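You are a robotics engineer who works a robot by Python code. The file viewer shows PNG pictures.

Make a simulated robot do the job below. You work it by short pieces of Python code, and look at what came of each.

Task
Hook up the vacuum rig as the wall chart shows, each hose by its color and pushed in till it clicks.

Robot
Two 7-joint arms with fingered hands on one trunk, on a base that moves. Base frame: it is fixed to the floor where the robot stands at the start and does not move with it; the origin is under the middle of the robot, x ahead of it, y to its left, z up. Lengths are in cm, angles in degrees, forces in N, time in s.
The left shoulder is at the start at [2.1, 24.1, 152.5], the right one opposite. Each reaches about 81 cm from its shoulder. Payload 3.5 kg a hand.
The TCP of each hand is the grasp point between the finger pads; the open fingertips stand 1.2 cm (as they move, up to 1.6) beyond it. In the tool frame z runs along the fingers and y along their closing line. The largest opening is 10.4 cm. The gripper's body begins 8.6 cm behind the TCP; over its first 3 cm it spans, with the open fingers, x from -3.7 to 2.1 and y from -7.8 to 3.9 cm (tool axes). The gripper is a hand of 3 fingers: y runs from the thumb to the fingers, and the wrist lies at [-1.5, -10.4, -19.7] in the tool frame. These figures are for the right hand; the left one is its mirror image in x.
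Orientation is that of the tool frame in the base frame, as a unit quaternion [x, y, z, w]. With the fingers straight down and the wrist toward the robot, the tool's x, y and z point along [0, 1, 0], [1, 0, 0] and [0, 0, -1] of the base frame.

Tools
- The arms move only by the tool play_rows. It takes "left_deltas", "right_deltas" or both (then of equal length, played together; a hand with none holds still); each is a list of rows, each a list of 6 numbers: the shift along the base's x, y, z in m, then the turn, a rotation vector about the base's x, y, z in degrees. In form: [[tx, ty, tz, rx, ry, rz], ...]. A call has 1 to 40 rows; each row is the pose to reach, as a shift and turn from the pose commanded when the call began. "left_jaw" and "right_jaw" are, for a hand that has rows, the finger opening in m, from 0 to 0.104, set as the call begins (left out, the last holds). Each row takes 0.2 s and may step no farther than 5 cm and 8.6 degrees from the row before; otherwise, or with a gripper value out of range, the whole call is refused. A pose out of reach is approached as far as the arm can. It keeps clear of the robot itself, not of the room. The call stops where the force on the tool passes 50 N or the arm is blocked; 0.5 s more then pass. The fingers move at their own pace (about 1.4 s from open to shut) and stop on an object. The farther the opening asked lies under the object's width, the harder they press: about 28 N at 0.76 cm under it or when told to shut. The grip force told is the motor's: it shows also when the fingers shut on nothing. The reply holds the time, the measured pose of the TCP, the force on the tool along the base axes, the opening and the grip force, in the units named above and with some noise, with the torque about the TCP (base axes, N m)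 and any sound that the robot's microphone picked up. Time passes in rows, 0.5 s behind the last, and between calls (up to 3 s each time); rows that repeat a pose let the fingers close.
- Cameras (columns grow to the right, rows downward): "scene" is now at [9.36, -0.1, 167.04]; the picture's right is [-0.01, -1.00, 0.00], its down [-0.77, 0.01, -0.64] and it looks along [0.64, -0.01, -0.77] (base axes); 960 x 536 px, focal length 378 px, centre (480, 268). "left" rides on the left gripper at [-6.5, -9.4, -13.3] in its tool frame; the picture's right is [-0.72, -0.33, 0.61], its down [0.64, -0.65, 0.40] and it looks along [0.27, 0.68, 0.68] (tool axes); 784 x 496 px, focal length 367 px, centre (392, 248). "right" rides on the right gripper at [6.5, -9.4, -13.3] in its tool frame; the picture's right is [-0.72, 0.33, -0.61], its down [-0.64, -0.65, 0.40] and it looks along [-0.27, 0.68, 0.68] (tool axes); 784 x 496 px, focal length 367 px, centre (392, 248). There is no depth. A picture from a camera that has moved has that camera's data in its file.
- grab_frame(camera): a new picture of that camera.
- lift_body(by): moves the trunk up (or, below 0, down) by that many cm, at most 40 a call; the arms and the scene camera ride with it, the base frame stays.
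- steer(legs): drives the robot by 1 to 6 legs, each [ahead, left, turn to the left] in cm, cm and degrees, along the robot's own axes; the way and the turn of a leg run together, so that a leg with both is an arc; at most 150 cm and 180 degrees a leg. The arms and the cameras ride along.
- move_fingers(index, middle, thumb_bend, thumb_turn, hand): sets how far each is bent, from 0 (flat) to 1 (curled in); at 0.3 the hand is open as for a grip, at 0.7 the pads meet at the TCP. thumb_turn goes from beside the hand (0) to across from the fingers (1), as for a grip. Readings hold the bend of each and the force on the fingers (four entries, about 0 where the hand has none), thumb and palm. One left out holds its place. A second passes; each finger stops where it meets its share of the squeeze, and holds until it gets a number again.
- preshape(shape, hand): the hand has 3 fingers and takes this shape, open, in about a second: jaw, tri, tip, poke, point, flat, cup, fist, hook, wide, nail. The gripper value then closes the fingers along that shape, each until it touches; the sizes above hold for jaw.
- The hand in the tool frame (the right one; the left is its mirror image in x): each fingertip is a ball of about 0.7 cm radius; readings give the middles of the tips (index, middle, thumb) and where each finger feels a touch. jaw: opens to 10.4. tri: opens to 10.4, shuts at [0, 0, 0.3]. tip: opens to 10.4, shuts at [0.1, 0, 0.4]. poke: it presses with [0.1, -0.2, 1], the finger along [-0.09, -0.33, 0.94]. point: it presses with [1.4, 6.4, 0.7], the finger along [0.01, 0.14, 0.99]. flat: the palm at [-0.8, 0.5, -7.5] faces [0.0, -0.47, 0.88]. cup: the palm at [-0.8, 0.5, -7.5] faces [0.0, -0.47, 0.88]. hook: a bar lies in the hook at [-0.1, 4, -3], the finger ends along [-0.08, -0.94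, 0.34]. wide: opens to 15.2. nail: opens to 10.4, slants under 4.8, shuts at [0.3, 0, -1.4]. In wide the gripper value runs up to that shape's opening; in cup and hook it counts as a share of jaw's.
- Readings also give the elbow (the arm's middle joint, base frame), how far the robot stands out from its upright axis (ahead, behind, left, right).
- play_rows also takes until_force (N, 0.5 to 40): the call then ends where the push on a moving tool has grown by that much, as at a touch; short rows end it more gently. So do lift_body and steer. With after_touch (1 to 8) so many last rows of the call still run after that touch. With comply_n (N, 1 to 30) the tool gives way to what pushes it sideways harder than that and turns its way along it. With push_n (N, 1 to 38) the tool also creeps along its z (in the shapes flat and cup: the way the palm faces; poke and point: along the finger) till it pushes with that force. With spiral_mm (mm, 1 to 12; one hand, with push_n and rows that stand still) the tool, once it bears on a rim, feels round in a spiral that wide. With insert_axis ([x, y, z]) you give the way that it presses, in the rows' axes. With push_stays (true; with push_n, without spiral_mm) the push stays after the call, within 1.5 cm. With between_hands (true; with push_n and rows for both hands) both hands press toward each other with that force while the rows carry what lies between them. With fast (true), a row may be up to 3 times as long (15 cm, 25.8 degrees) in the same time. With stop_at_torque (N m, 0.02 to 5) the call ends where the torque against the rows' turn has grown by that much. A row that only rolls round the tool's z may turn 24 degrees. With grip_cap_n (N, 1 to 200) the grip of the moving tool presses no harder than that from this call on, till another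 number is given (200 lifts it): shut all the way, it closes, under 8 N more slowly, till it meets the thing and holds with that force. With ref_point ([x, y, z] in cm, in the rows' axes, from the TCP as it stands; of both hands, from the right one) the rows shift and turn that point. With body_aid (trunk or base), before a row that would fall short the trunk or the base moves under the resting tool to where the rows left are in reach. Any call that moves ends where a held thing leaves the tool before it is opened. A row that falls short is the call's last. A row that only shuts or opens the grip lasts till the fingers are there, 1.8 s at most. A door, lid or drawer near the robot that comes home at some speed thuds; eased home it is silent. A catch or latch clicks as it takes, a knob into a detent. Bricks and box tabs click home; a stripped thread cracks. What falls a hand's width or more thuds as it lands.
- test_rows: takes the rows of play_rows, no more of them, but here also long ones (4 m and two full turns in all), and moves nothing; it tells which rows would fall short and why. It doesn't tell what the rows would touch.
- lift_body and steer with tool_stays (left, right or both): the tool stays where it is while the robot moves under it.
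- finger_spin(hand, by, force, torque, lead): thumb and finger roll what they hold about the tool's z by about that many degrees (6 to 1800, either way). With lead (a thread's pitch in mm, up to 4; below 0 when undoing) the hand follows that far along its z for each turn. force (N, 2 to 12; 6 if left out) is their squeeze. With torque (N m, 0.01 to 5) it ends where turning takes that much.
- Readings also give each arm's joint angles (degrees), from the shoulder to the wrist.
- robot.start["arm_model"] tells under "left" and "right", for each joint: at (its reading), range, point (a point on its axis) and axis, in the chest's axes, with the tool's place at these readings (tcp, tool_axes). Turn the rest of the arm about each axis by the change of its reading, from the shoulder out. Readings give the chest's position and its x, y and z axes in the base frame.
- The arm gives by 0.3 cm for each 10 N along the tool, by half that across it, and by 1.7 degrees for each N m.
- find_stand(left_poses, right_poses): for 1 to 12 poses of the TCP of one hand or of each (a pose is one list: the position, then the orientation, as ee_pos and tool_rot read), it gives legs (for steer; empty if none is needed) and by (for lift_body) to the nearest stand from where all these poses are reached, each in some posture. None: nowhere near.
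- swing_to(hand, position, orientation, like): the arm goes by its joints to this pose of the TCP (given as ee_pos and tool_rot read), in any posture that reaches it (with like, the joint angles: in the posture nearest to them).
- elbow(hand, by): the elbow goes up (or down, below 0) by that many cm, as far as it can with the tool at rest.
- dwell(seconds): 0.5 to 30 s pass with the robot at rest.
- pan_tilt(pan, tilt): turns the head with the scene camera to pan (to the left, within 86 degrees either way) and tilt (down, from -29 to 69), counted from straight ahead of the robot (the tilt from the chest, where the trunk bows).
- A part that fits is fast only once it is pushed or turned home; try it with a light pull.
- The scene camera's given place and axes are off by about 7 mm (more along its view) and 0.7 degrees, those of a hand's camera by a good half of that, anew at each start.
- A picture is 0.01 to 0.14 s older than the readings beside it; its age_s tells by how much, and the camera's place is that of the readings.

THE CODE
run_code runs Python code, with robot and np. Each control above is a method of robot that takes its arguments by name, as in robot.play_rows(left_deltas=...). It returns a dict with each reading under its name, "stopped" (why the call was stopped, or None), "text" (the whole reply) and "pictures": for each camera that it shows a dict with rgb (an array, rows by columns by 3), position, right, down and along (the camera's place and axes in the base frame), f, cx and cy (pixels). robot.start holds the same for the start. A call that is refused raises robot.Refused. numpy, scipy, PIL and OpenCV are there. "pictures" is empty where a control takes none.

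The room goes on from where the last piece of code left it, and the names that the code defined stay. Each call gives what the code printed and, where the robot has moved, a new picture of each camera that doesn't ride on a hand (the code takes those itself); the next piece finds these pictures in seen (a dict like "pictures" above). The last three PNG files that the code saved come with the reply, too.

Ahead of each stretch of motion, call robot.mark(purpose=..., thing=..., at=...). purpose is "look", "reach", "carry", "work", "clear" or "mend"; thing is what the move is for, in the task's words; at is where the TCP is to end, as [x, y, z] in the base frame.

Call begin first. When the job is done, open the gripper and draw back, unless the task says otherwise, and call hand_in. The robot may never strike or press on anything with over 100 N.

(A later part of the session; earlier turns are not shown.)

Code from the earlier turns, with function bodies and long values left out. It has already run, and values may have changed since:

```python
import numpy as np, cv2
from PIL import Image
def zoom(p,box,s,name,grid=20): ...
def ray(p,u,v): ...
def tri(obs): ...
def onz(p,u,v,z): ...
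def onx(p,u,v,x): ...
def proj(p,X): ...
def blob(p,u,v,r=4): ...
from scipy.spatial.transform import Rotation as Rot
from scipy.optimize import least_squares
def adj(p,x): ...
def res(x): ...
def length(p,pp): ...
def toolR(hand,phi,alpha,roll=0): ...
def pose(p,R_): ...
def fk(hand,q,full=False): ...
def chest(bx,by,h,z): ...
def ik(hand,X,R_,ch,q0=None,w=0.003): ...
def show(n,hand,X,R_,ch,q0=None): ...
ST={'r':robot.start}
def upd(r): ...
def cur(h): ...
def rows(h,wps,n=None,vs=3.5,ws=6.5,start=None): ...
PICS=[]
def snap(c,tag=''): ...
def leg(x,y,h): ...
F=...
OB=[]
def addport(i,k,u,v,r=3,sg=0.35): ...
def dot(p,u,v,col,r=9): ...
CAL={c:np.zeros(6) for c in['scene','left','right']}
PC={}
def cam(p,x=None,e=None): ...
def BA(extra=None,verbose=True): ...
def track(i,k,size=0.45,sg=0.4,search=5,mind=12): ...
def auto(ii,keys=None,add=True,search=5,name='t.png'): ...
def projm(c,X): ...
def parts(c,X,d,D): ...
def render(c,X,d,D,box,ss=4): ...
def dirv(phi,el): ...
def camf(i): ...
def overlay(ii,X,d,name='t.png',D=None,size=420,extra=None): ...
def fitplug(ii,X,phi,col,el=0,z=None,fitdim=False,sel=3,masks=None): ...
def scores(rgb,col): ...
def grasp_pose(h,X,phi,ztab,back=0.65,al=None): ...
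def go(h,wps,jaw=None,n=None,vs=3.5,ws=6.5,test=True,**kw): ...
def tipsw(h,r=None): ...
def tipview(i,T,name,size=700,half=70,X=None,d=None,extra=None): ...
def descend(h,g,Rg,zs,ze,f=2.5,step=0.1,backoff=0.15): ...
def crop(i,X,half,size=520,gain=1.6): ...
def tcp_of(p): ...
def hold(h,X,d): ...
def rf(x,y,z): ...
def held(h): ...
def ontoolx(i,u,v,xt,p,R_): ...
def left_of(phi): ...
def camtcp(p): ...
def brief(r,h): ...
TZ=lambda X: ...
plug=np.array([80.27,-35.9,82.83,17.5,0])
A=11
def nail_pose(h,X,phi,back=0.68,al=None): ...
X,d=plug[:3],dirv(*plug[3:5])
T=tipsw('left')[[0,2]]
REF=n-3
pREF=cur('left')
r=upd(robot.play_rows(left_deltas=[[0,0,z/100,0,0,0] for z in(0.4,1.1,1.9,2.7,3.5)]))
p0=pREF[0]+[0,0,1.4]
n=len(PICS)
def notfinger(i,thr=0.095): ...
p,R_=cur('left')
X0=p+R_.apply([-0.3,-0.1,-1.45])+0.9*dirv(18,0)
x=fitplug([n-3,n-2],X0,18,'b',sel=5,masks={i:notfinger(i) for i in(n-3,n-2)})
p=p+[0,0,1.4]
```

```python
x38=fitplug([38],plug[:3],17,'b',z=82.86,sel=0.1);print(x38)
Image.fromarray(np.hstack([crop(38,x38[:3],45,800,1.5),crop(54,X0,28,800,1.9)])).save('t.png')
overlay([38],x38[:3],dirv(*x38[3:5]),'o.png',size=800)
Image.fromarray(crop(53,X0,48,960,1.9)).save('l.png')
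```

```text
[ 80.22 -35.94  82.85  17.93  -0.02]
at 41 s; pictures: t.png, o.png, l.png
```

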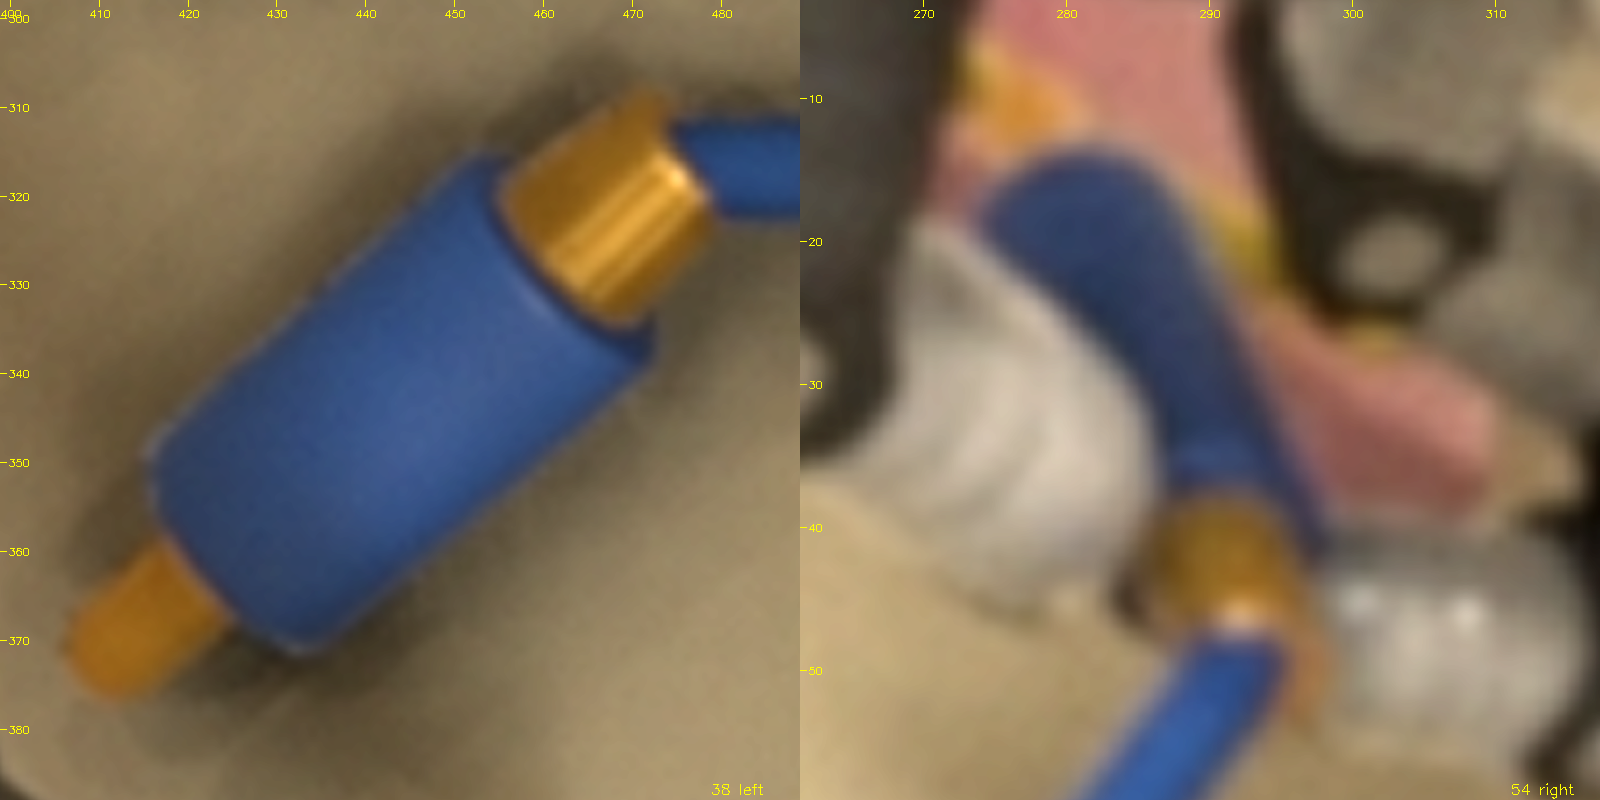

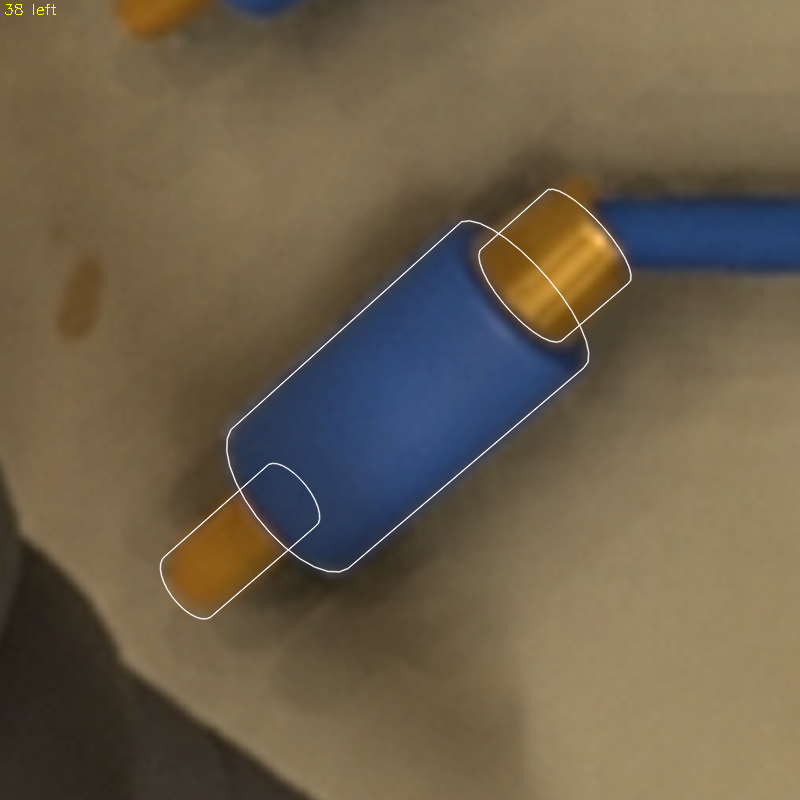

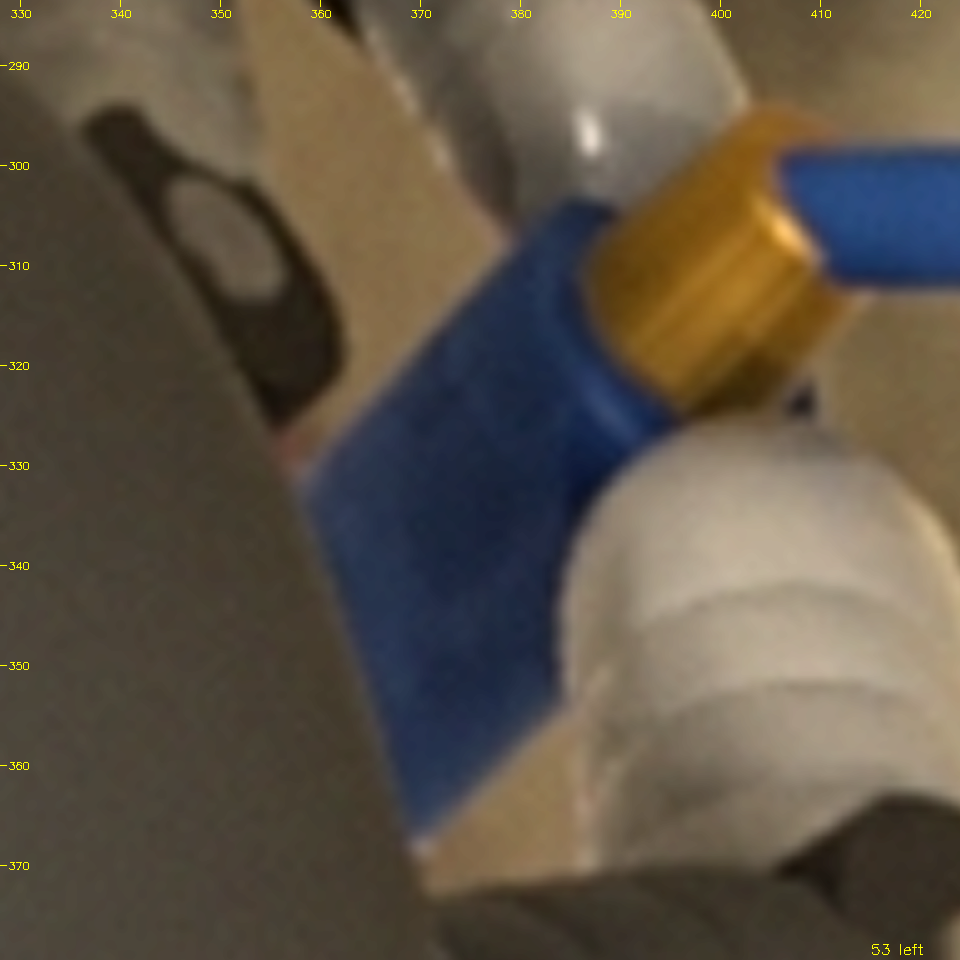

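```python
from scipy.ndimage import map_coordinates
DIM=dict(rs=0.75,Ls=2.78,rt=0.32,Lt=1.35,rf=0.5,Lf=0.8)
th=np.linspace(0,2*np.pi,72,endpoint=False)
def colscore(i,col):
    w=cv2.GaussianBlur(PICS[i]['rgb'].astype(np.float32),(0,0),0.5);Rr,G,B=w[...,0],w[...,1],w[...,2]
    return {'b':B-Rr,'g':G-Rr,'r':Rr-G-0.6*(G-B)}[col]
def refine(i,pts,col):
    s=colscore(i,col);gy,gx=np.gradient(cv2.GaussianBlur(s,(0,0),1.2));out=[]
    for u,v in pts:
        g=np.array([map_coordinates(gx,[[v],[u]],order=1)[0],map_coordinates(gy,[[v],[u]],order=1)[0]]);g/=np.linalg.norm(g)
        t=np.linspace(-3,3,61);pr=map_coordinates(s,[v+t*g[1],u+t*g[0]],order=1);mid=(pr[:6].mean()+pr[-6:].mean())/2
        k=np.argmin(np.abs(pr-mid));out.append((u+t[k]*g[0],v+t[k]*g[1]))
    return np.array(out)
def sdist(poly,pts):
    h=cv2.convexHull(poly.astype(np.float32))[:,0].astype(float);e=np.roll(h,-1,0)-h;nn=np.column_stack([e[:,1],-e[:,0]]);nn/=np.linalg.norm(nn,axis=1)[:,None]+1e-12
    if ((h-h.mean(0))*nn).sum()<0: nn=-nn
    return (((np.asarray(pts)[:,None]-h[None])*nn[None]).sum(2)).max(1)
def ring(c,X,d,r,ss):
    e1=np.cross(d,[0,0,1.]);e1/=np.linalg.norm(e1);e2=np.cross(d,e1);rg=np.outer(np.cos(th),e1)+np.outer(np.sin(th),e2)
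    return projm(c,np.vstack([X+d*s+r*rg for s in ss]))
def edgefit(x0,E,pin=None,spin=0.1,el=None,sel=2,z=None,w={'left':0.4,'right':0.7,'scene':0.6}):
    h=DIM['Ls']/2
    def f(x):
        X,d=x[:3],dirv(*x[3:5]);r=[]
        for i,kind,pts in E:
            c=camf(i);sg=w[PICS[i]['cam']]*np.sqrt(max(1,len(pts)/3))
            if kind=='sleeve': r+=list(sdist(ring(c,X,d,DIM['rs'],[-h,h]),pts)/sg)
            if kind=='base': r+=list(sdist(ring(c,X,d,DIM['rf'],[-h,-h-0.5]),pts)/sg)
            if kind=='tip': r+=list((proj(c,X+d*(h+DIM['Lt']-0.3))-pts[0])/(1.5*sg))
        if pin is not None: v=X-pin;r+=list((v-(v@d)*d)/spin)
        if el is not None: r.append((x[4]-el)/sel)
        if z is not None: r.append((x[2]-z)/0.05)
        r+=list((x[:3]-x0[:3])/1.0)
        return np.array(r)
    s=least_squares(f,x0,diff_step=None,x_scale=[1,1,1,20,20],jac='3-point') if False else None
    x=np.array(x0,float);st=np.array([.01,.01,.01,.2,.2])
    for _ in range(25):
        r0=f(x);J=np.column_stack([(f(x+st*e)-f(x-st*e))/2 for e in np.eye(5)]);dx=-np.linalg.solve(J.T@J+1e-9*np.eye(5),J.T@r0);x=x+np.clip(dx,-30,30)*st*0.8
    sd=np.sqrt(np.diag(np.linalg.inv(J.T@J)))*st
    print('fit',x,'sd',sd,'chi2 %.1f'%(r0@r0),len(r0));return x
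E53=[(53,'sleeve',refine(53,[(360.5,330),(363,327),(367,322),(372,316),(377,310),(381,305.5),(372,365),(375,362),(379,358),(382,355.3)],'b')),(53,'base',refine(53,[(386.3,312),(387.5,316),(391,321),(394,323.7)],'b'))]
E54=[(54,'sleeve',refine(54,[(288.5,19),(291,25),(293.5,30.5),(296,36),(275,17),(277,15),(281,13.4),(285,14.3)],'b')),(54,'tip',[np.array([276.6,10.3])])]
p,R_=cur('left');pin=p+R_.apply([-0.25,-0.09,-1.44]);x0=np.array([*X0,18,0])
x=edgefit(x0,E53,pin=pin,el=0,sel=1);print(hold('left',x[:3],dirv(*x[3:5])))
x=edgefit(x0,E53+E54);print(hold('left',x[:3],dirv(*x[3:5])))
x=edgefit(x0,E53+E54,pin=pin,el=0,sel=3);print(hold('left',x[:3],dirv(*x[3:5])))
overlay([53,54,55],x[:3],dirv(*x[3:5]),'o.png',size=560)
```

```text
fit [ 80.35 -35.6   86.17  16.96  -0.04] sd [0.07 0.04 0.07 1.04 0.99] chi2 4.5 21
(array([ 0.69, -0.24, -1.15]), array([0.98, 0.01, 0.19]))
fit [ 80.72 -35.73  85.88  19.86   2.11] sd [0.17 0.07 0.13 1.65 1.63] chi2 13.4 27
(array([ 0.94, -0.  , -0.8 ]), array([ 0.99, -0.04,  0.16]))
fit [ 80.44 -35.63  86.09  17.68  -0.02] sd [0.07 0.03 0.06 0.95 1.02] chi2 20.2 31
(array([ 0.75, -0.18, -1.06]), array([ 0.98, -0.  ,  0.19]))
at 41 s; pictures: o.png
```

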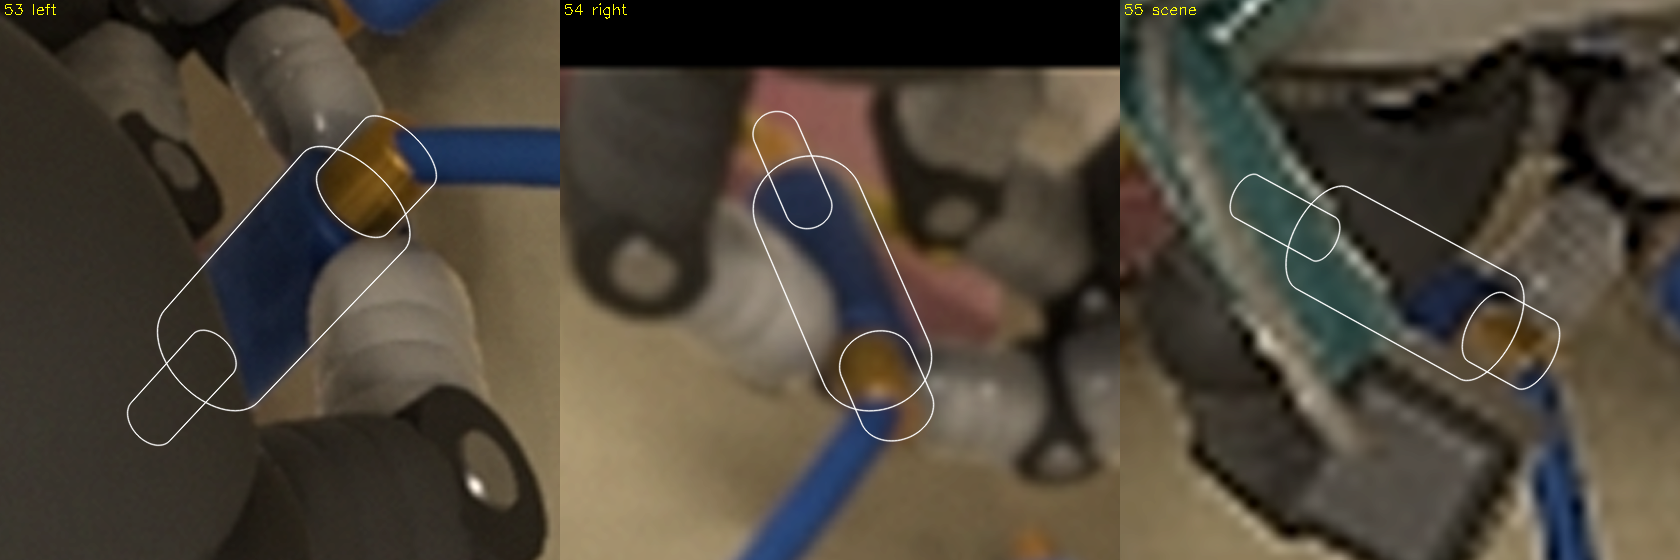

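```python
IN=(np.array([0.72,-0.2,-1.1]),np.array([0.982,0.0,0.19]));REF=53
p,R_=cur('left');e=rf(47.5,18,87.5);print(e)
robot.mark(purpose='carry',thing='blue hose, first plug, to the pump inlet',at=[81.0,46.2,85.0])
r=go('left',[(np.array([76.0,-30,87.3]),toolR('left',0,A)),(e,toolR('left',-34.4,A))],vs=2.8,ws=6)
a=snap('left','f1');b=snap('right','f1');c=snap('scene','f1');n=len(PICS)
X,d=held('left')
Image.fromarray(np.hstack([crop(REF,X0,55),crop(n-3,X,55),crop(n-2,X,45)])).save('t.png')
overlay([n-3,n-2,n-1],X,d,'o.png')
```

```text
[ 74.43 -15.38  87.5 ]
t 44.1 stopped None
   left ee_pos [74.34, -15.33, 87.36]
   left tool_rot [0.951, -0.293, 0.09, 0.03]
   left ft_force [0.3, 0.3, -0.9]
   left moment [0.03, 0.01, -0.02]
   left grip_width 1.12
   left grasp_force 2.3
   left finger forces [3.3, 0.0, 0.0, 0.0, 3.2, 0.0]
   left fingertips [[-0.28, 1.17, -1.42], [0.87, -0.27, -5.36], [-0.2, -1.52, -1.35]]
   left touch [[-0.28, 0.68, -1.45], None, [-0.32, -0.82, -1.4]]
   left joint angles [43.0, 42.0, -33.3, 106.4, 77.9, -78.2, -53.8]
   left elbow [68.07, 19.62, 99.31]
   robot x, y, heading: [25.07, -3.4, -34.4]
   chest position: [29.49, -6.14, 117.69]
at 44 s; pictures: scene, t.png, o.png
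```

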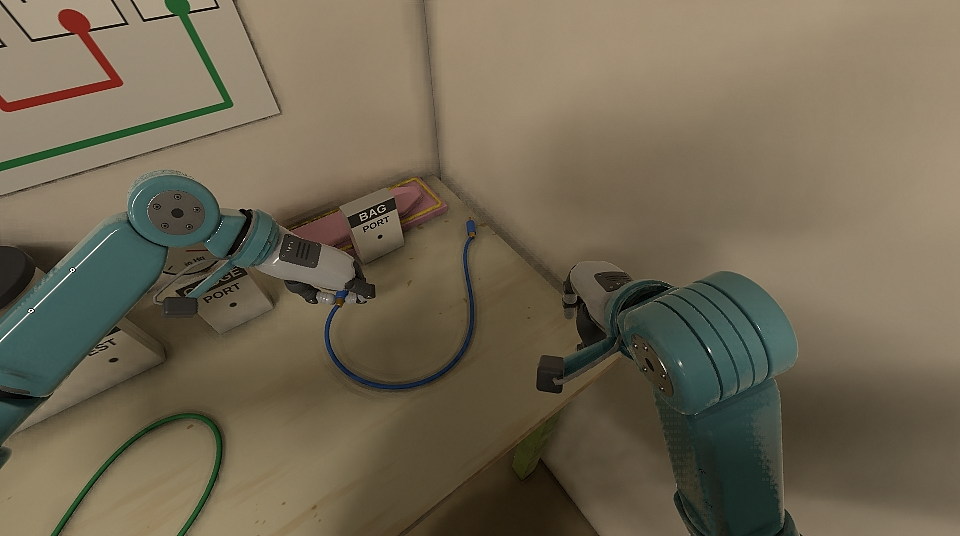

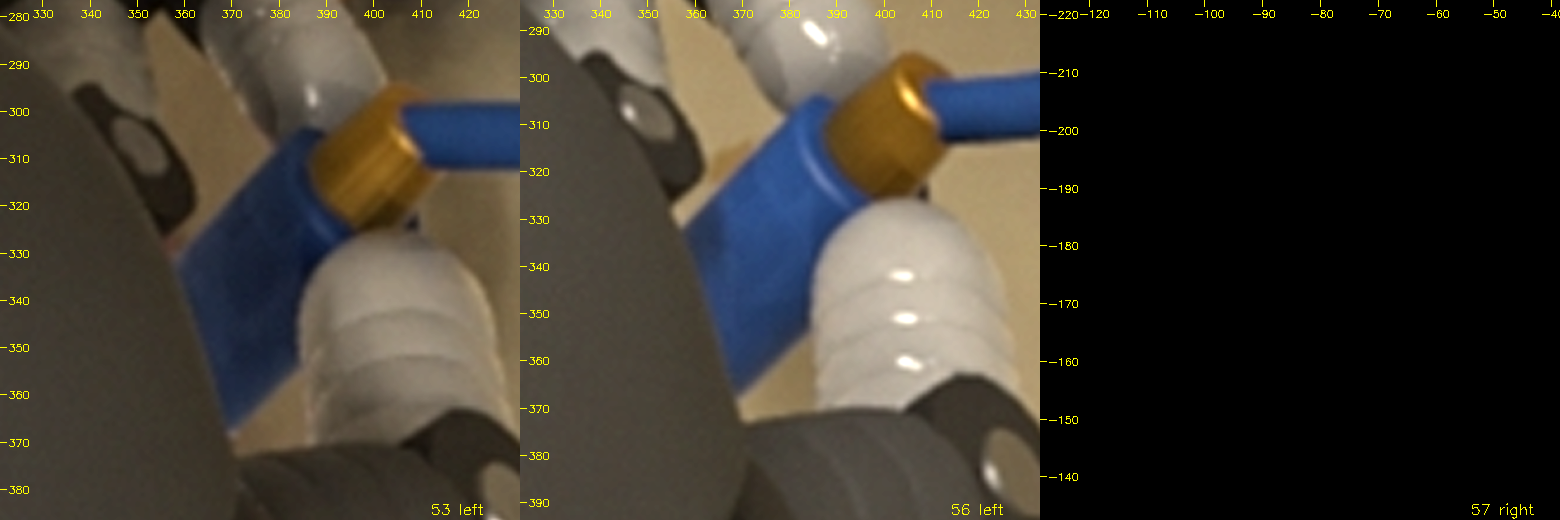

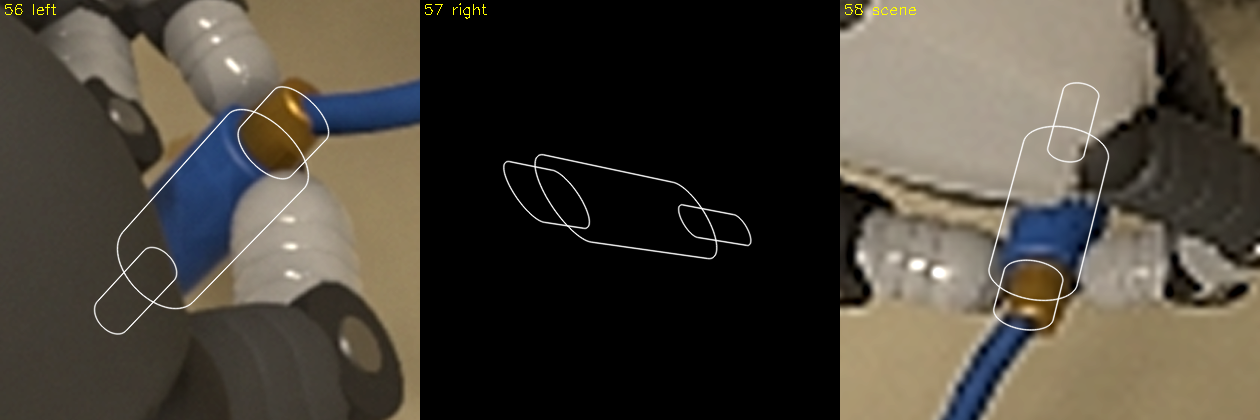

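```python
r=upd(robot.steer(legs=[leg(22.5,22,0)]));brief(r,'left');print(r['right_ee_pos'],r['right_elbow'],r['chest axes'])
a=snap('left','f2');b=snap('right','f2');c=snap('scene','f2');n=len(PICS)
Image.fromarray(a['rgb']).save('l.png');Image.fromarray(b['rgb']).save('r.png')
```

```text
t 46.4 stopped None
   left ee_pos [70.32, 39.39, 87.36]
   left tool_rot [0.995, -0.004, 0.096, 0.0]
   left ft_force [0.0, -0.5, -0.5]
   left moment [-0.01, -0.01, 0.02]
   left grip_width 1.12
   left grasp_force 2.9
   left finger forces [3.2, 0.0, 0.0, 0.1, 3.1, 0.0]
   left fingertips [[-0.28, 1.17, -1.42], [0.87, -0.27, -5.36], [-0.23, -1.44, -1.56]]
   left touch [[-0.38, 0.7, -1.43], None, [-0.26, -0.89, -1.4]]
   left joint angles [43.3, 41.9, -33.6, 106.6, 77.5, -78.5, -53.3]
   left elbow [45.77, 64.73, 99.43]
   robot x, y, heading: [22.53, 22.34, -0.6]
   chest position: [27.93, 22.05, 117.63]
[62.07, 9.09, 91.94] [37.91, -3.54, 88.4] [[0.9883, -0.0111, -0.1522], [0.0112, 0.9999, -0.0005], [0.1522, -0.0012, 0.9884]]
at 46 s; pictures: scene, l.png, r.png
```

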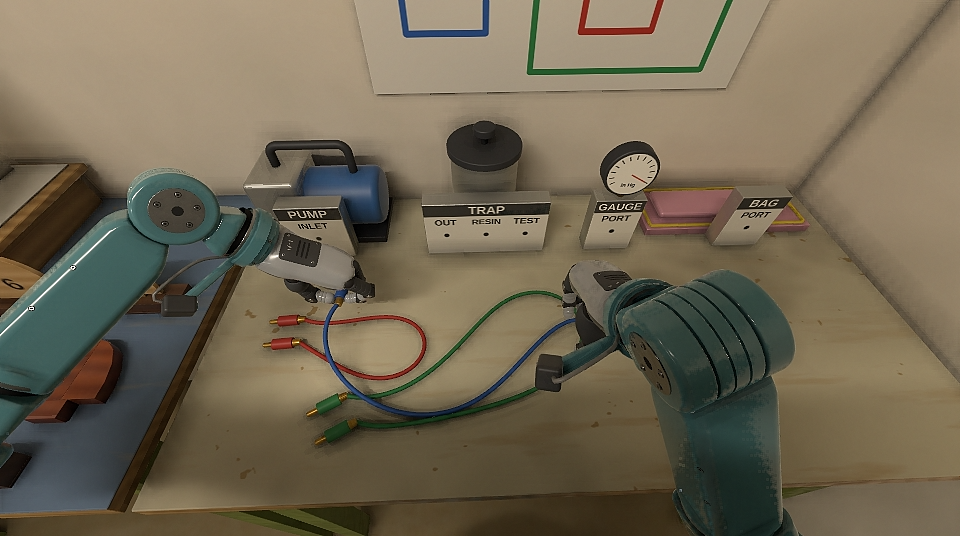

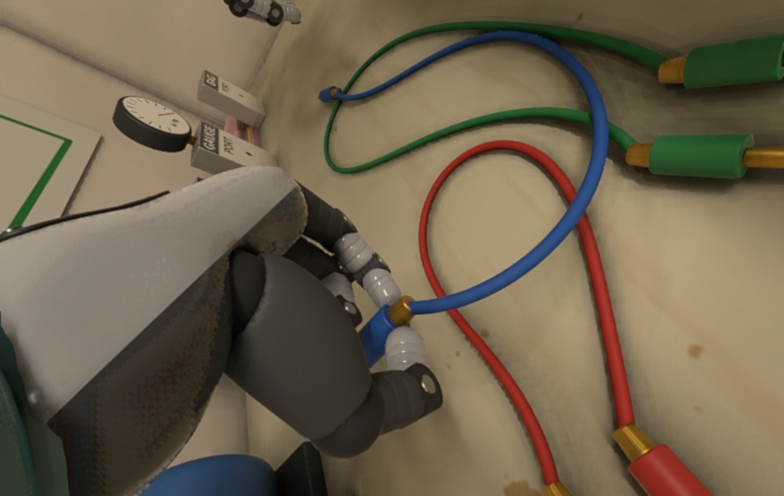

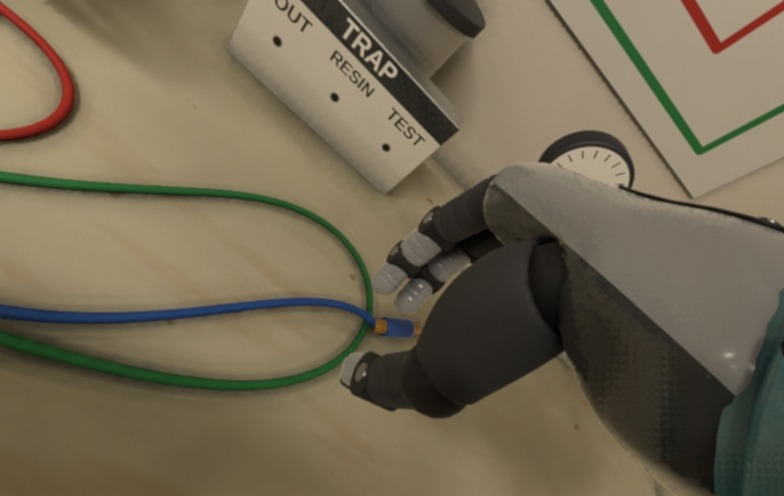

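```python
def auto(ii,keys=None,search=5,name='t.png',maxoff=6):
    tiles=[];cand=[]
    for i in ii:
        for k in keys or [k for k in F if k[0]!='d']:
            t=track(i,k,0.25 if k[0]=='s' else 0.42,search=search,mind=12 if k[0]=='s' else 40)
            if t is None or np.abs(t[3]).max()>maxoff: continue
            print(i,PICS[i]['cam'],k,np.round(t[:2],1),t[2:]);cand.append((i,k,t[0],t[1],0.7 if k[0]=='s' else 0.4))
            w=cv2.getRectSubPix(PICS[i]['rgb'],(41,41),(float(t[0]),float(t[1])));w=cv2.resize(w,(164,164),interpolation=cv2.INTER_CUBIC)
            cv2.putText(w,f'{i} {k}',(2,12),0,0.45,(255,255,0),1);cv2.circle(w,(82,82),2,(255,0,0),-1);tiles.append(w)
    if tiles:
        while len(tiles)%7: tiles.append(np.zeros_like(tiles[0]))
        Image.fromarray(np.vstack([np.hstack(tiles[j:j+7]) for j in range(0,len(tiles),7)])).save(name)
    return cand
def accept(cand,skip=()):
    for c in cand:
        if (c[0],c[1]) in skip: continue
        OB[:]=[o for o in OB if not(o[0]==c[0] and o[1]==c[1])];OB.append(c)
print([(i,p['cam'],p['tag']) for i,p in enumerate(PICS)][56:])
cand=auto(range(56,62))
```

```text
[(56, 'left', 'f1'), (57, 'right', 'f1'), (58, 'scene', 'f1'), (59, 'left', 'f2'), (60, 'right', 'f2'), (61, 'scene', 'f2')]
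57 right s2 [144.5  39.4] (7.9, array([-0.4,  0.3]), 6)
58 scene RESIN [ 54.2 385.3] (12.3, array([ 4.4, -3.9]), 6)
58 scene TEST [113.2 359.6] (33.7, array([ 0.4, -0.4]), 6)
58 scene GAUGE [232.7 304.3] (34.8, array([0.1, 0. ]), 6)
58 scene BAG [379.6 236.3] (41.8, array([-0.1,  0.2]), 5)
58 scene s1 [189.6 425.7] (11.6, array([0.1, 0.6]), 4)
58 scene s2 [408.9 282.2] (9.6, array([-0.4,  0.3]), 4)
59 left GAUGE [248.5 153.5] (20.9, array([0.4, 0.9]), 6)
59 left BAG [245.2  89.1] (11.0, array([ 5. , -5.1]), 5)
59 left s1 [330.7 122.1] (18.9, array([-2.5, -5.2]), 5)
59 left s2 [283.1  70.2] (5.6, array([0.8, 2. ]), 4)
60 right OUT [276.8  40.9] (54.1, array([ 2.2, -3.2]), 8)
60 right RESIN [334.2  96.9] (53.1, array([ 2.1, -3.1]), 7)
60 right TEST [385.6 147.2] (51.0, array([ 2.1, -2.9]), 7)
60 right s2 [575.9 426.7] (8.6, array([ 1.5, -1.7]), 5)
61 scene OUT [446.4 235. ] (57.1, array([-1.1, -1. ]), 5)
61 scene RESIN [485.6 234. ] (57.2, array([-1.3, -1.1]), 5)
61 scene TEST [524.7 232.9] (56.8, array([-1.3, -1.1]), 5)
61 scene GAUGE [611.  230.6] (53.7, array([-1.3, -1.3]), 5)
61 scene BAG [746.1 227. ] (48.4, array([-1. , -1.6]), 5)
61 scene PUMP [316.6 242.1] (34.0, array([-2.7,  3. ]), 5)
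61 scene s1 [566.  304.6] (30.2, array([ 5.1, -1.4]), 4)
61 scene s2 [754.4 283. ] (9.4, array([-4.2,  1.5]), 4)
at 46 s; pictures: t.png
```

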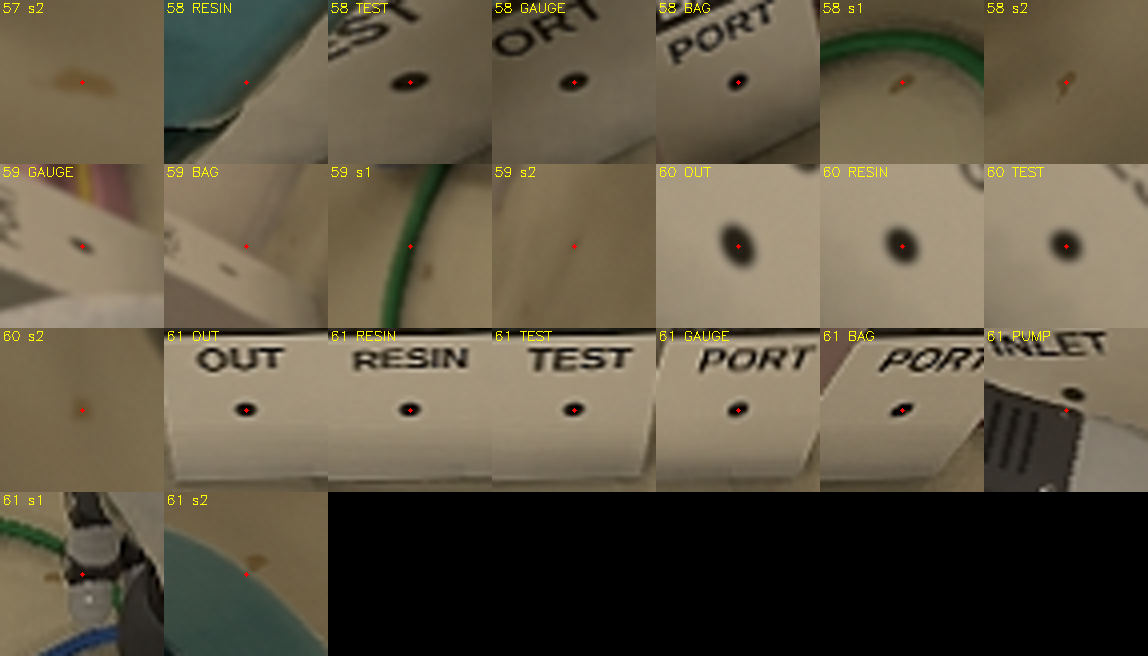

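```python
accept(cand,skip=[(57,'s2'),(58,'RESIN'),(59,'BAG'),(59,'s1'),(59,'s2'),(60,'s2'),(61,'PUMP'),(61,'s1'),(61,'s2')])
OB.append((61,'PUMP',318.2,238.0,0.6))
TZ=lambda X:(X['s2'][2]-82.11)/0.06
BA(extra=TZ)
AX=dirv(np.degrees(np.arctan2(F['BAG'][0]-F['PUMP'][0],F['PUMP'][1]-F['BAG'][1])),0);print('port axis',AX)
TIP=DIM['Ls']/2+DIM['Lt']
def ins_pose(h,port,gap,dz=0,dy=0,Rn=None):
    # hand pose that puts the held plug's tip 'gap' cm short of the port, on its axis
    R0=Rn or toolR(h,0,A);d0=R0.apply(IN[1]/np.linalg.norm(IN[1]));ax=np.cross(d0,AX)
    R_=Rot.from_rotvec(ax/max(np.linalg.norm(ax),1e-9)*np.arcsin(np.linalg.norm(ax)))*R0
    tip=IN[0]+IN[1]/np.linalg.norm(IN[1])*TIP
    return np.array(F[port])-AX*gap+[0,dy,dz]-R_.apply(tip),R_
g,Rg=ins_pose('left','PUMP',8.0);print(g)
r=go('left',[(g,Rg)],vs=2.5)
a=snap('left','f3');c=snap('scene','f3');n=len(PICS)
Image.fromarray(a['rgb']).save('l.png');print(proj(cam(a),F['PUMP']))
cand=auto([n-2,n-1],keys=['PUMP','GAUGE','BAG','OUT','TEST','RESIN'],search=8,maxoff=12)
```

```text
cost 24.5 nobs 83
scene [0.52 0.01 0.85 0.05 0.32 0.33] [0.13 0.16 0.12 0.1  0.08 0.08]
left [-0.14 -0.39  0.05  0.09 -0.3   0.12] [0.14 0.15 0.11 0.13 0.11 0.08]
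right [ 0.05 -0.02 -0.24 -0.03  0.2  -0.07] [0.12 0.12 0.12 0.11 0.1  0.08]
OUT [83.38 25.33 86.55] [0.12 0.13 0.12]
RESIN [83.41 18.82 86.55] [0.11 0.12 0.12]
TEST [83.44 12.32 86.55] [0.11 0.12 0.12]
GAUGE [83.51 -2.16 86.54] [0.1  0.12 0.12]
BAG [ 83.63 -25.14  86.56] [0.11 0.11 0.12]
PUMP [83.28 46.32 86.55] [0.15 0.15 0.12]
s1 [71.9   7.74 82.13] [0.12 0.12 0.07]
s2 [ 75.76 -25.61  82.11] [0.12 0.1  0.06]
dB [ 98.78 -14.5  117.35] [0.89 0.18 0.36]
dR [ 98.52  11.81 117.38] [0.93 0.27 0.41]
dP [ 98.27  29.66 117.41] [0.78 0.26 0.31]
dO [ 98.65  18.54 117.31] [0.72 0.17 0.28]
dG [ 98.49  -4.99 117.48] [1.1  0.17 0.49]
port axis [1. 0. 0.]
[72.04 46.07 85.33]
t 48.4 stopped None
   left ee_pos [71.85, 45.85, 85.53]
   left tool_rot [0.996, 0.002, 0.094, -0.002]
   left ft_force [0.8, 0.0, -1.0]
   left moment [0.0, -0.02, 0.05]
   left grip_width 1.12
   left grasp_force 3.0
   left finger forces [3.2, 0.1, 0.0, 0.1, 3.1, 0.0]
   left fingertips [[-0.28, 1.17, -1.42], [0.87, -0.27, -5.36], [-0.23, -1.44, -1.56]]
   left touch [[-0.32, 0.67, -1.38], None, [-0.19, -0.86, -1.37]]
   left joint angles [40.9, 46.6, -29.7, 97.8, 83.5, -77.6, -65.9]
   left elbow [44.05, 66.88, 100.23]
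   robot x, y, heading: [22.51, 22.38, -0.6]
   chest position: [27.94, 22.04, 117.63]
[273.03 458.14]
62 left PUMP [272.5 457.8] (47.8, array([-0.5, -0.4]), 11)
62 left GAUGE [239.2 114.6] (16.9, array([0.7, 0.9]), 5)
62 left TEST [243.9 162.8] (28.8, array([0.5, 0.8]), 6)
63 scene PUMP [319.4 238. ] (45.5, array([ 0.5, -0.2]), 5)
63 scene GAUGE [611.8 230.6] (53.1, array([ 0. , -0.2]), 5)
63 scene BAG [746.9 227.1] (48.1, array([-0. , -0.2]), 5)
63 scene OUT [447.3 234.9] (58.5, array([ 0.3, -0.1]), 5)
63 scene TEST [525.4 232.9] (57.3, array([ 0. , -0.1]), 5)
63 scene RESIN [486.5 233.9] (57.3, array([ 0.2, -0.1]), 5)
at 48 s; pictures: scene, l.png, t.png
```

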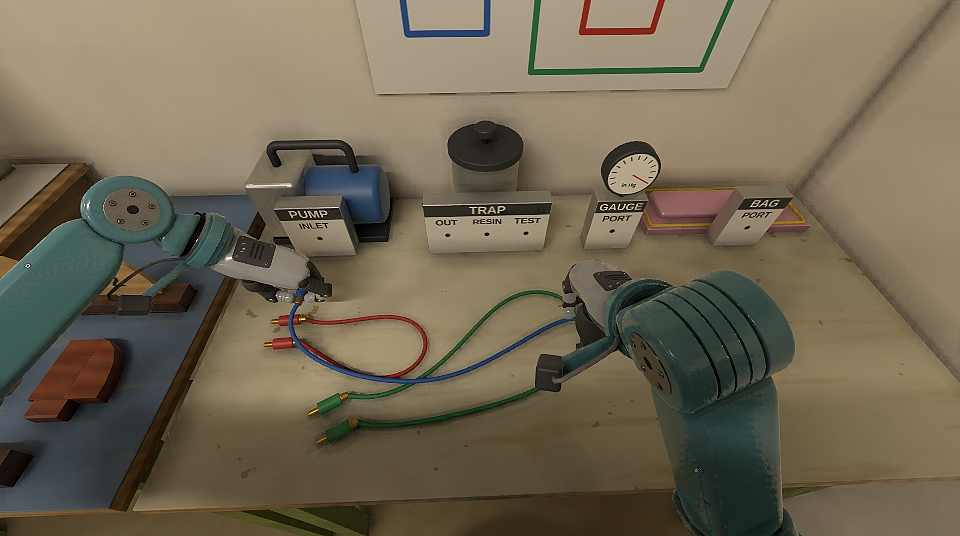

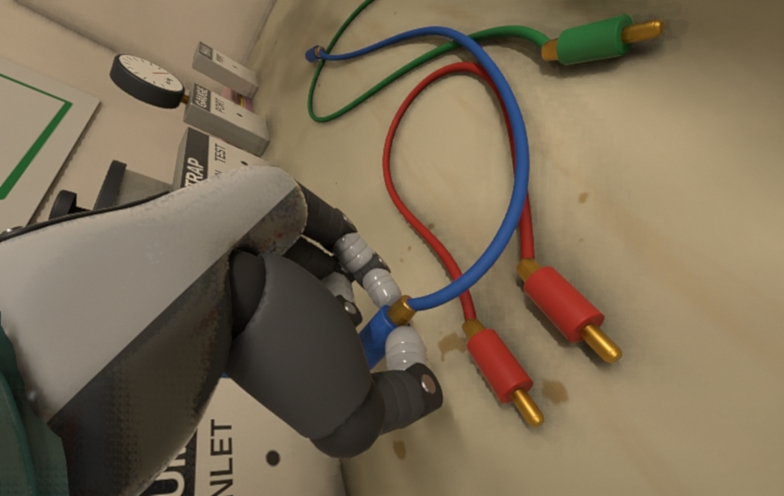

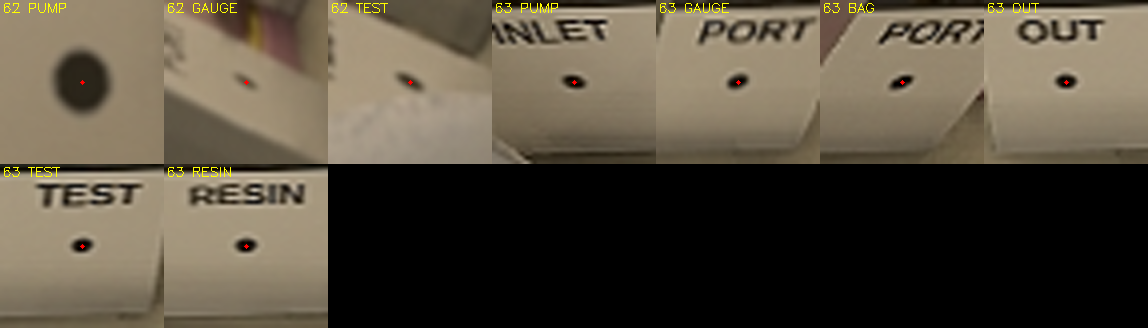

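```python
accept(cand);BA(extra=TZ,verbose=False);print({k:F[k] for k in['PUMP','OUT']},CAL['left'])
MOUNT={}
for h,i in[('left',1),('right',2)]: MOUNT[h]=[]
def note_mount(h,p):
    q,R_=cur(h);B=np.column_stack([p['right'],p['down'],p['along']])
    MOUNT[h].append((R_.inv().apply(p['position']-q),R_.inv().as_matrix()@B))
note_mount('left',PICS[62]);print(MOUNT['left'])
SIDE=[(360.5,330),(363,327),(367,322),(372,316),(377,310),(381,305.5),(372,365),(375,362),(379,358),(382,355.3)];BASE=[(386.3,312),(387.5,316),(391,321),(394,323.7)]
def inhand(i,h,col,side,base,sel=1.0,extra=[]):
    p,R_=cur(h);t=[q for q in ST['r'][h+'_touch'] if q is not None];pin=p+R_.apply(np.mean(t,0))
    X,d=held(h);el0=np.degrees(np.arcsin(d[2]/np.linalg.norm(d)));x0=np.array([*X,np.degrees(np.arctan2(d[1],d[0])),el0])
    x=edgefit(x0,[(i,'sleeve',refine(i,side,col)),(i,'base',refine(i,base,col))]+extra,pin=pin,el=el0,sel=sel)
    return x,hold(h,x[:3],dirv(*x[3:5]))
x,IN2=inhand(62,'left','b',SIDE,BASE);print(IN,IN2)
print('tip',x[:3]+dirv(*x[3:5])*TIP,'port',F['PUMP'])
IN=IN2
g,Rg=ins_pose('left','PUMP',0.7);print(g,cur('left')[0])
r=go('left',[(g,Rg)],vs=1.8)
a=snap('left','f4');c=snap('scene','f4');n=len(PICS)
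x,IN2=inhand(n-2,'left','b',SIDE,BASE);print(IN2);print('tip',x[:3]+dirv(*x[3:5])*TIP,'port',F['PUMP'])
Image.fromarray(a['rgb']).save('l.png')
Image.fromarray(np.hstack([crop(n-1,F['PUMP'],45,700),tipview(n-2,tipsw('left')[[0,2]],None,half=110,X=x[:3],d=dirv(*x[3:5]),extra=[F['PUMP']])])).save('t.png')
```

```text
{'PUMP': array([83.32, 46.29, 86.57]), 'OUT': array([83.42, 25.32, 86.55])} [-0.11 -0.35  0.03  0.14 -0.36  0.13]
[(array([ -6.42,  -9.46, -13.19]), array([[-0.72,  0.64,  0.27],
       [-0.33, -0.65,  0.69],
       [ 0.61,  0.4 ,  0.68]]))]
fit [72.54 46.02 86.79  0.5  -0.22] sd [0.06 0.06 0.07 1.02 0.99] chi2 1.4 21
(array([ 0.72, -0.2 , -1.1 ]), array([0.98, 0.  , 0.19])) (array([ 0.92, -0.17, -1.11]), array([ 0.98, -0.  ,  0.19]))
tip [75.28 46.04 86.78] port [83.32 46.29 86.57]
[79.19 46.1  85.3 ] [71.85 45.85 85.53]
t 50.3 stopped None
   left ee_pos [79.3, 46.28, 85.32]
   left tool_rot [0.995, 0.001, 0.097, 0.0]
   left ft_force [0.2, 0.0, 0.0]
   left moment [-0.03, -0.03, 0.0]
   left grip_width 1.12
   left grasp_force 3.1
   left finger forces [3.2, 0.1, 0.1, 0.0, 3.1, 0.0]
   left fingertips [[-0.28, 1.17, -1.42], [0.87, -0.27, -5.36], [-0.23, -1.44, -1.56]]
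   left touch [[-0.32, 0.78, -1.38], None, [-0.23, -0.89, -1.4]]
   left joint angles [53.6, 36.6, -33.3, 75.0, 81.7, -80.8, -76.3]
   left elbow [49.89, 62.78, 101.08]
   robot x, y, heading: [22.51, 22.38, -0.6]
   chest position: [27.94, 22.04, 117.63]
fit [79.94 46.36 86.62  0.31  0.05] sd [0.06 0.06 0.07 1.02 0.99] chi2 0.6 21
(array([ 0.88, -0.08, -1.15]), array([ 0.98, -0.  ,  0.19]))
tip [82.68 46.37 86.62] port [83.32 46.29 86.57]
at 50 s; pictures: scene, l.png, t.png
```

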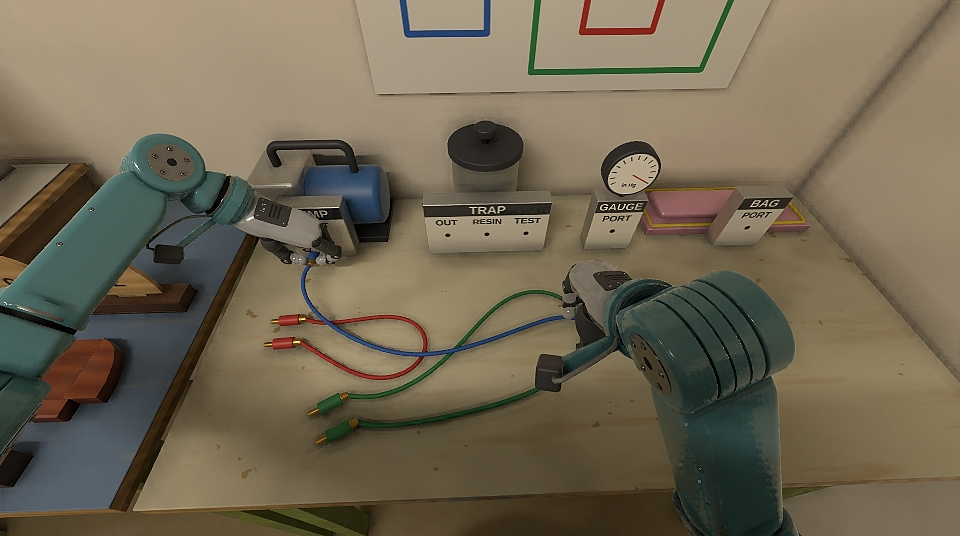

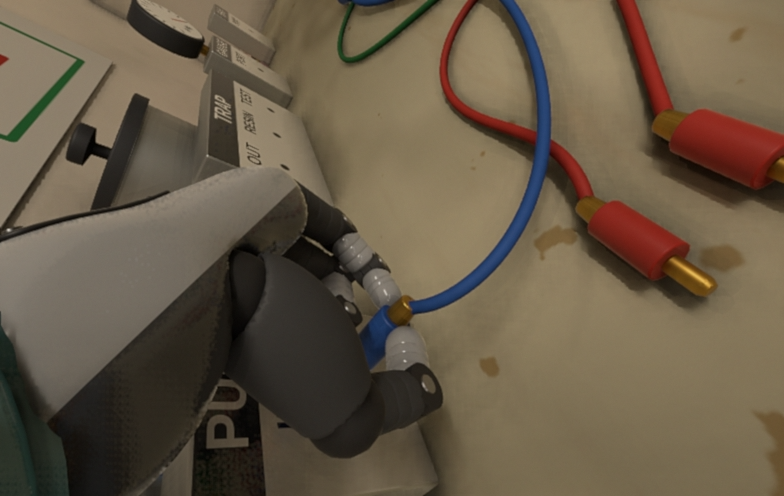

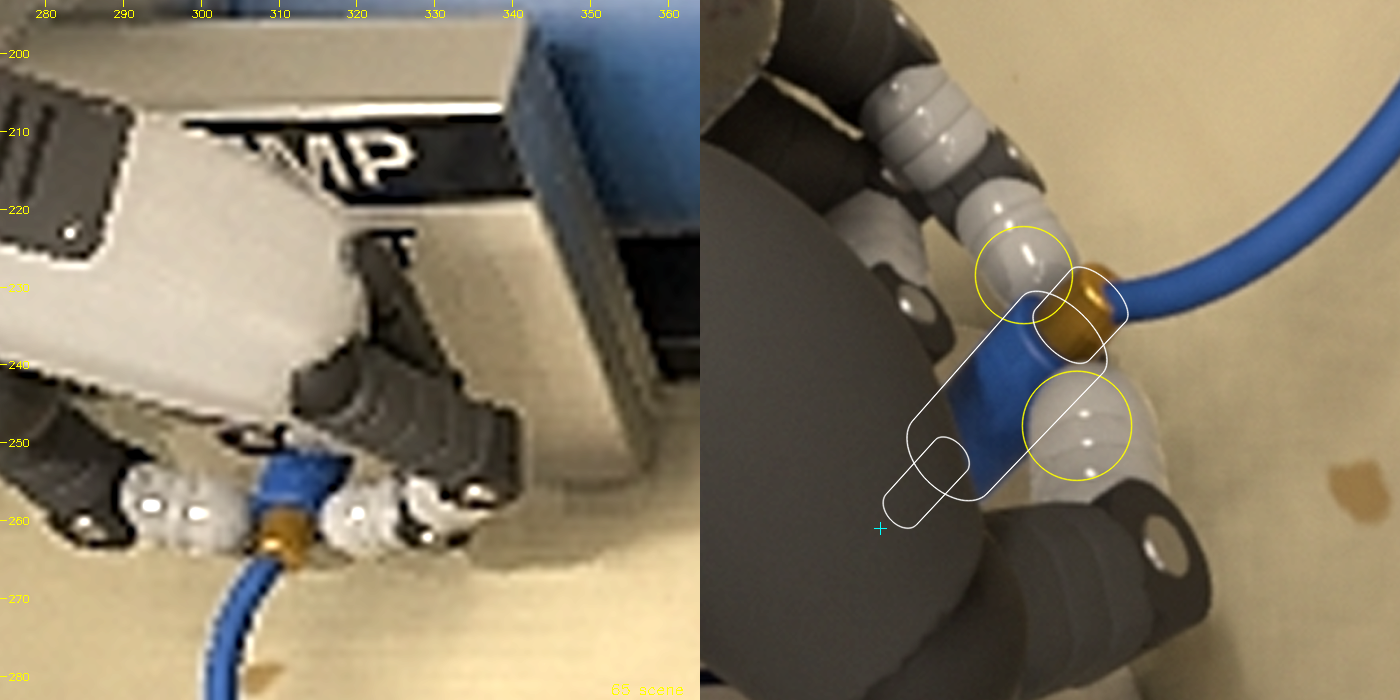

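```python
def push(h,dist,f,step=0.12,off=(0,0),**kw):
    N=int(np.ceil(dist/step));rr=[]
    for k in range(1,N+1):
        s=dist*k/N;u=min(1,k/2);v=AX*s+np.array([0,off[0],off[1]])*u;rr.append([float(q)/100 for q in v]+[0,0,0])
    r=upd(robot.play_rows(**{h+'_deltas':rr},until_force=f,**kw));brief(r,h);return r
robot.mark(purpose='work',thing='blue hose, first plug, into the pump inlet',at=[81.3,46.2,85.3])
r=push('left',2.1,2.5,off=(-0.08,-0.03))
a=snap('left','f5');c=snap('scene','f5');n=len(PICS)
x,IN2=inhand(n-2,'left','b',SIDE,BASE,sel=3);print(IN2);print('tip',x[:3]+dirv(*x[3:5])*TIP,'port',F['PUMP'])
Image.fromarray(np.hstack([crop(n-1,F['PUMP'],45,700),tipview(n-2,tipsw('left')[[0,2]],None,half=110,X=x[:3],d=dirv(*x[3:5]),extra=[F['PUMP']])])).save('t.png')
```

```text
t 53.2 stopped stopped in row 12 (left hand): the force on the tool changed by as much as was asked; the commanded pose now lies on the row's line, as far along as the tool got
   left ee_pos [80.39, 46.1, 85.12]
   left tool_rot [0.995, 0.001, 0.098, 0.0]
   left ft_force [-0.8, -0.2, 0.6]
   left moment [-0.01, -0.05, -0.01]
   left grip_width 1.13
   left grasp_force 3.4
   left finger forces [3.3, 0.0, 0.0, 0.1, 3.1, 0.0]
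   left fingertips [[-0.28, 1.17, -1.42], [0.87, -0.27, -5.36], [-0.24, -1.51, -1.52]]
   left touch [[-0.29, 0.77, -1.4], None, [-0.35, -0.86, -1.49]]
   left joint angles [55.6, 34.9, -33.8, 71.2, 81.2, -81.0, -77.9]
   left elbow [50.58, 61.72, 101.57]
   robot x, y, heading: [22.51, 22.38, -0.6]
   chest position: [27.93, 22.04, 117.63]
   stopped in row 12 (left hand): the force on the tool changed by as much as was asked; the commanded pose now lies on the row's line, as far along as the tool got
fit [80.92 46.22 86.39 -0.19 -0.77] sd [0.07 0.07 0.08 1.87 2.49] chi2 1.7 21
(array([ 0.77, -0.12, -1.14]), array([0.98, 0.01, 0.21]))
tip [83.66 46.21 86.35] port [83.32 46.29 86.57]
at 53 s; pictures: scene, t.png
```

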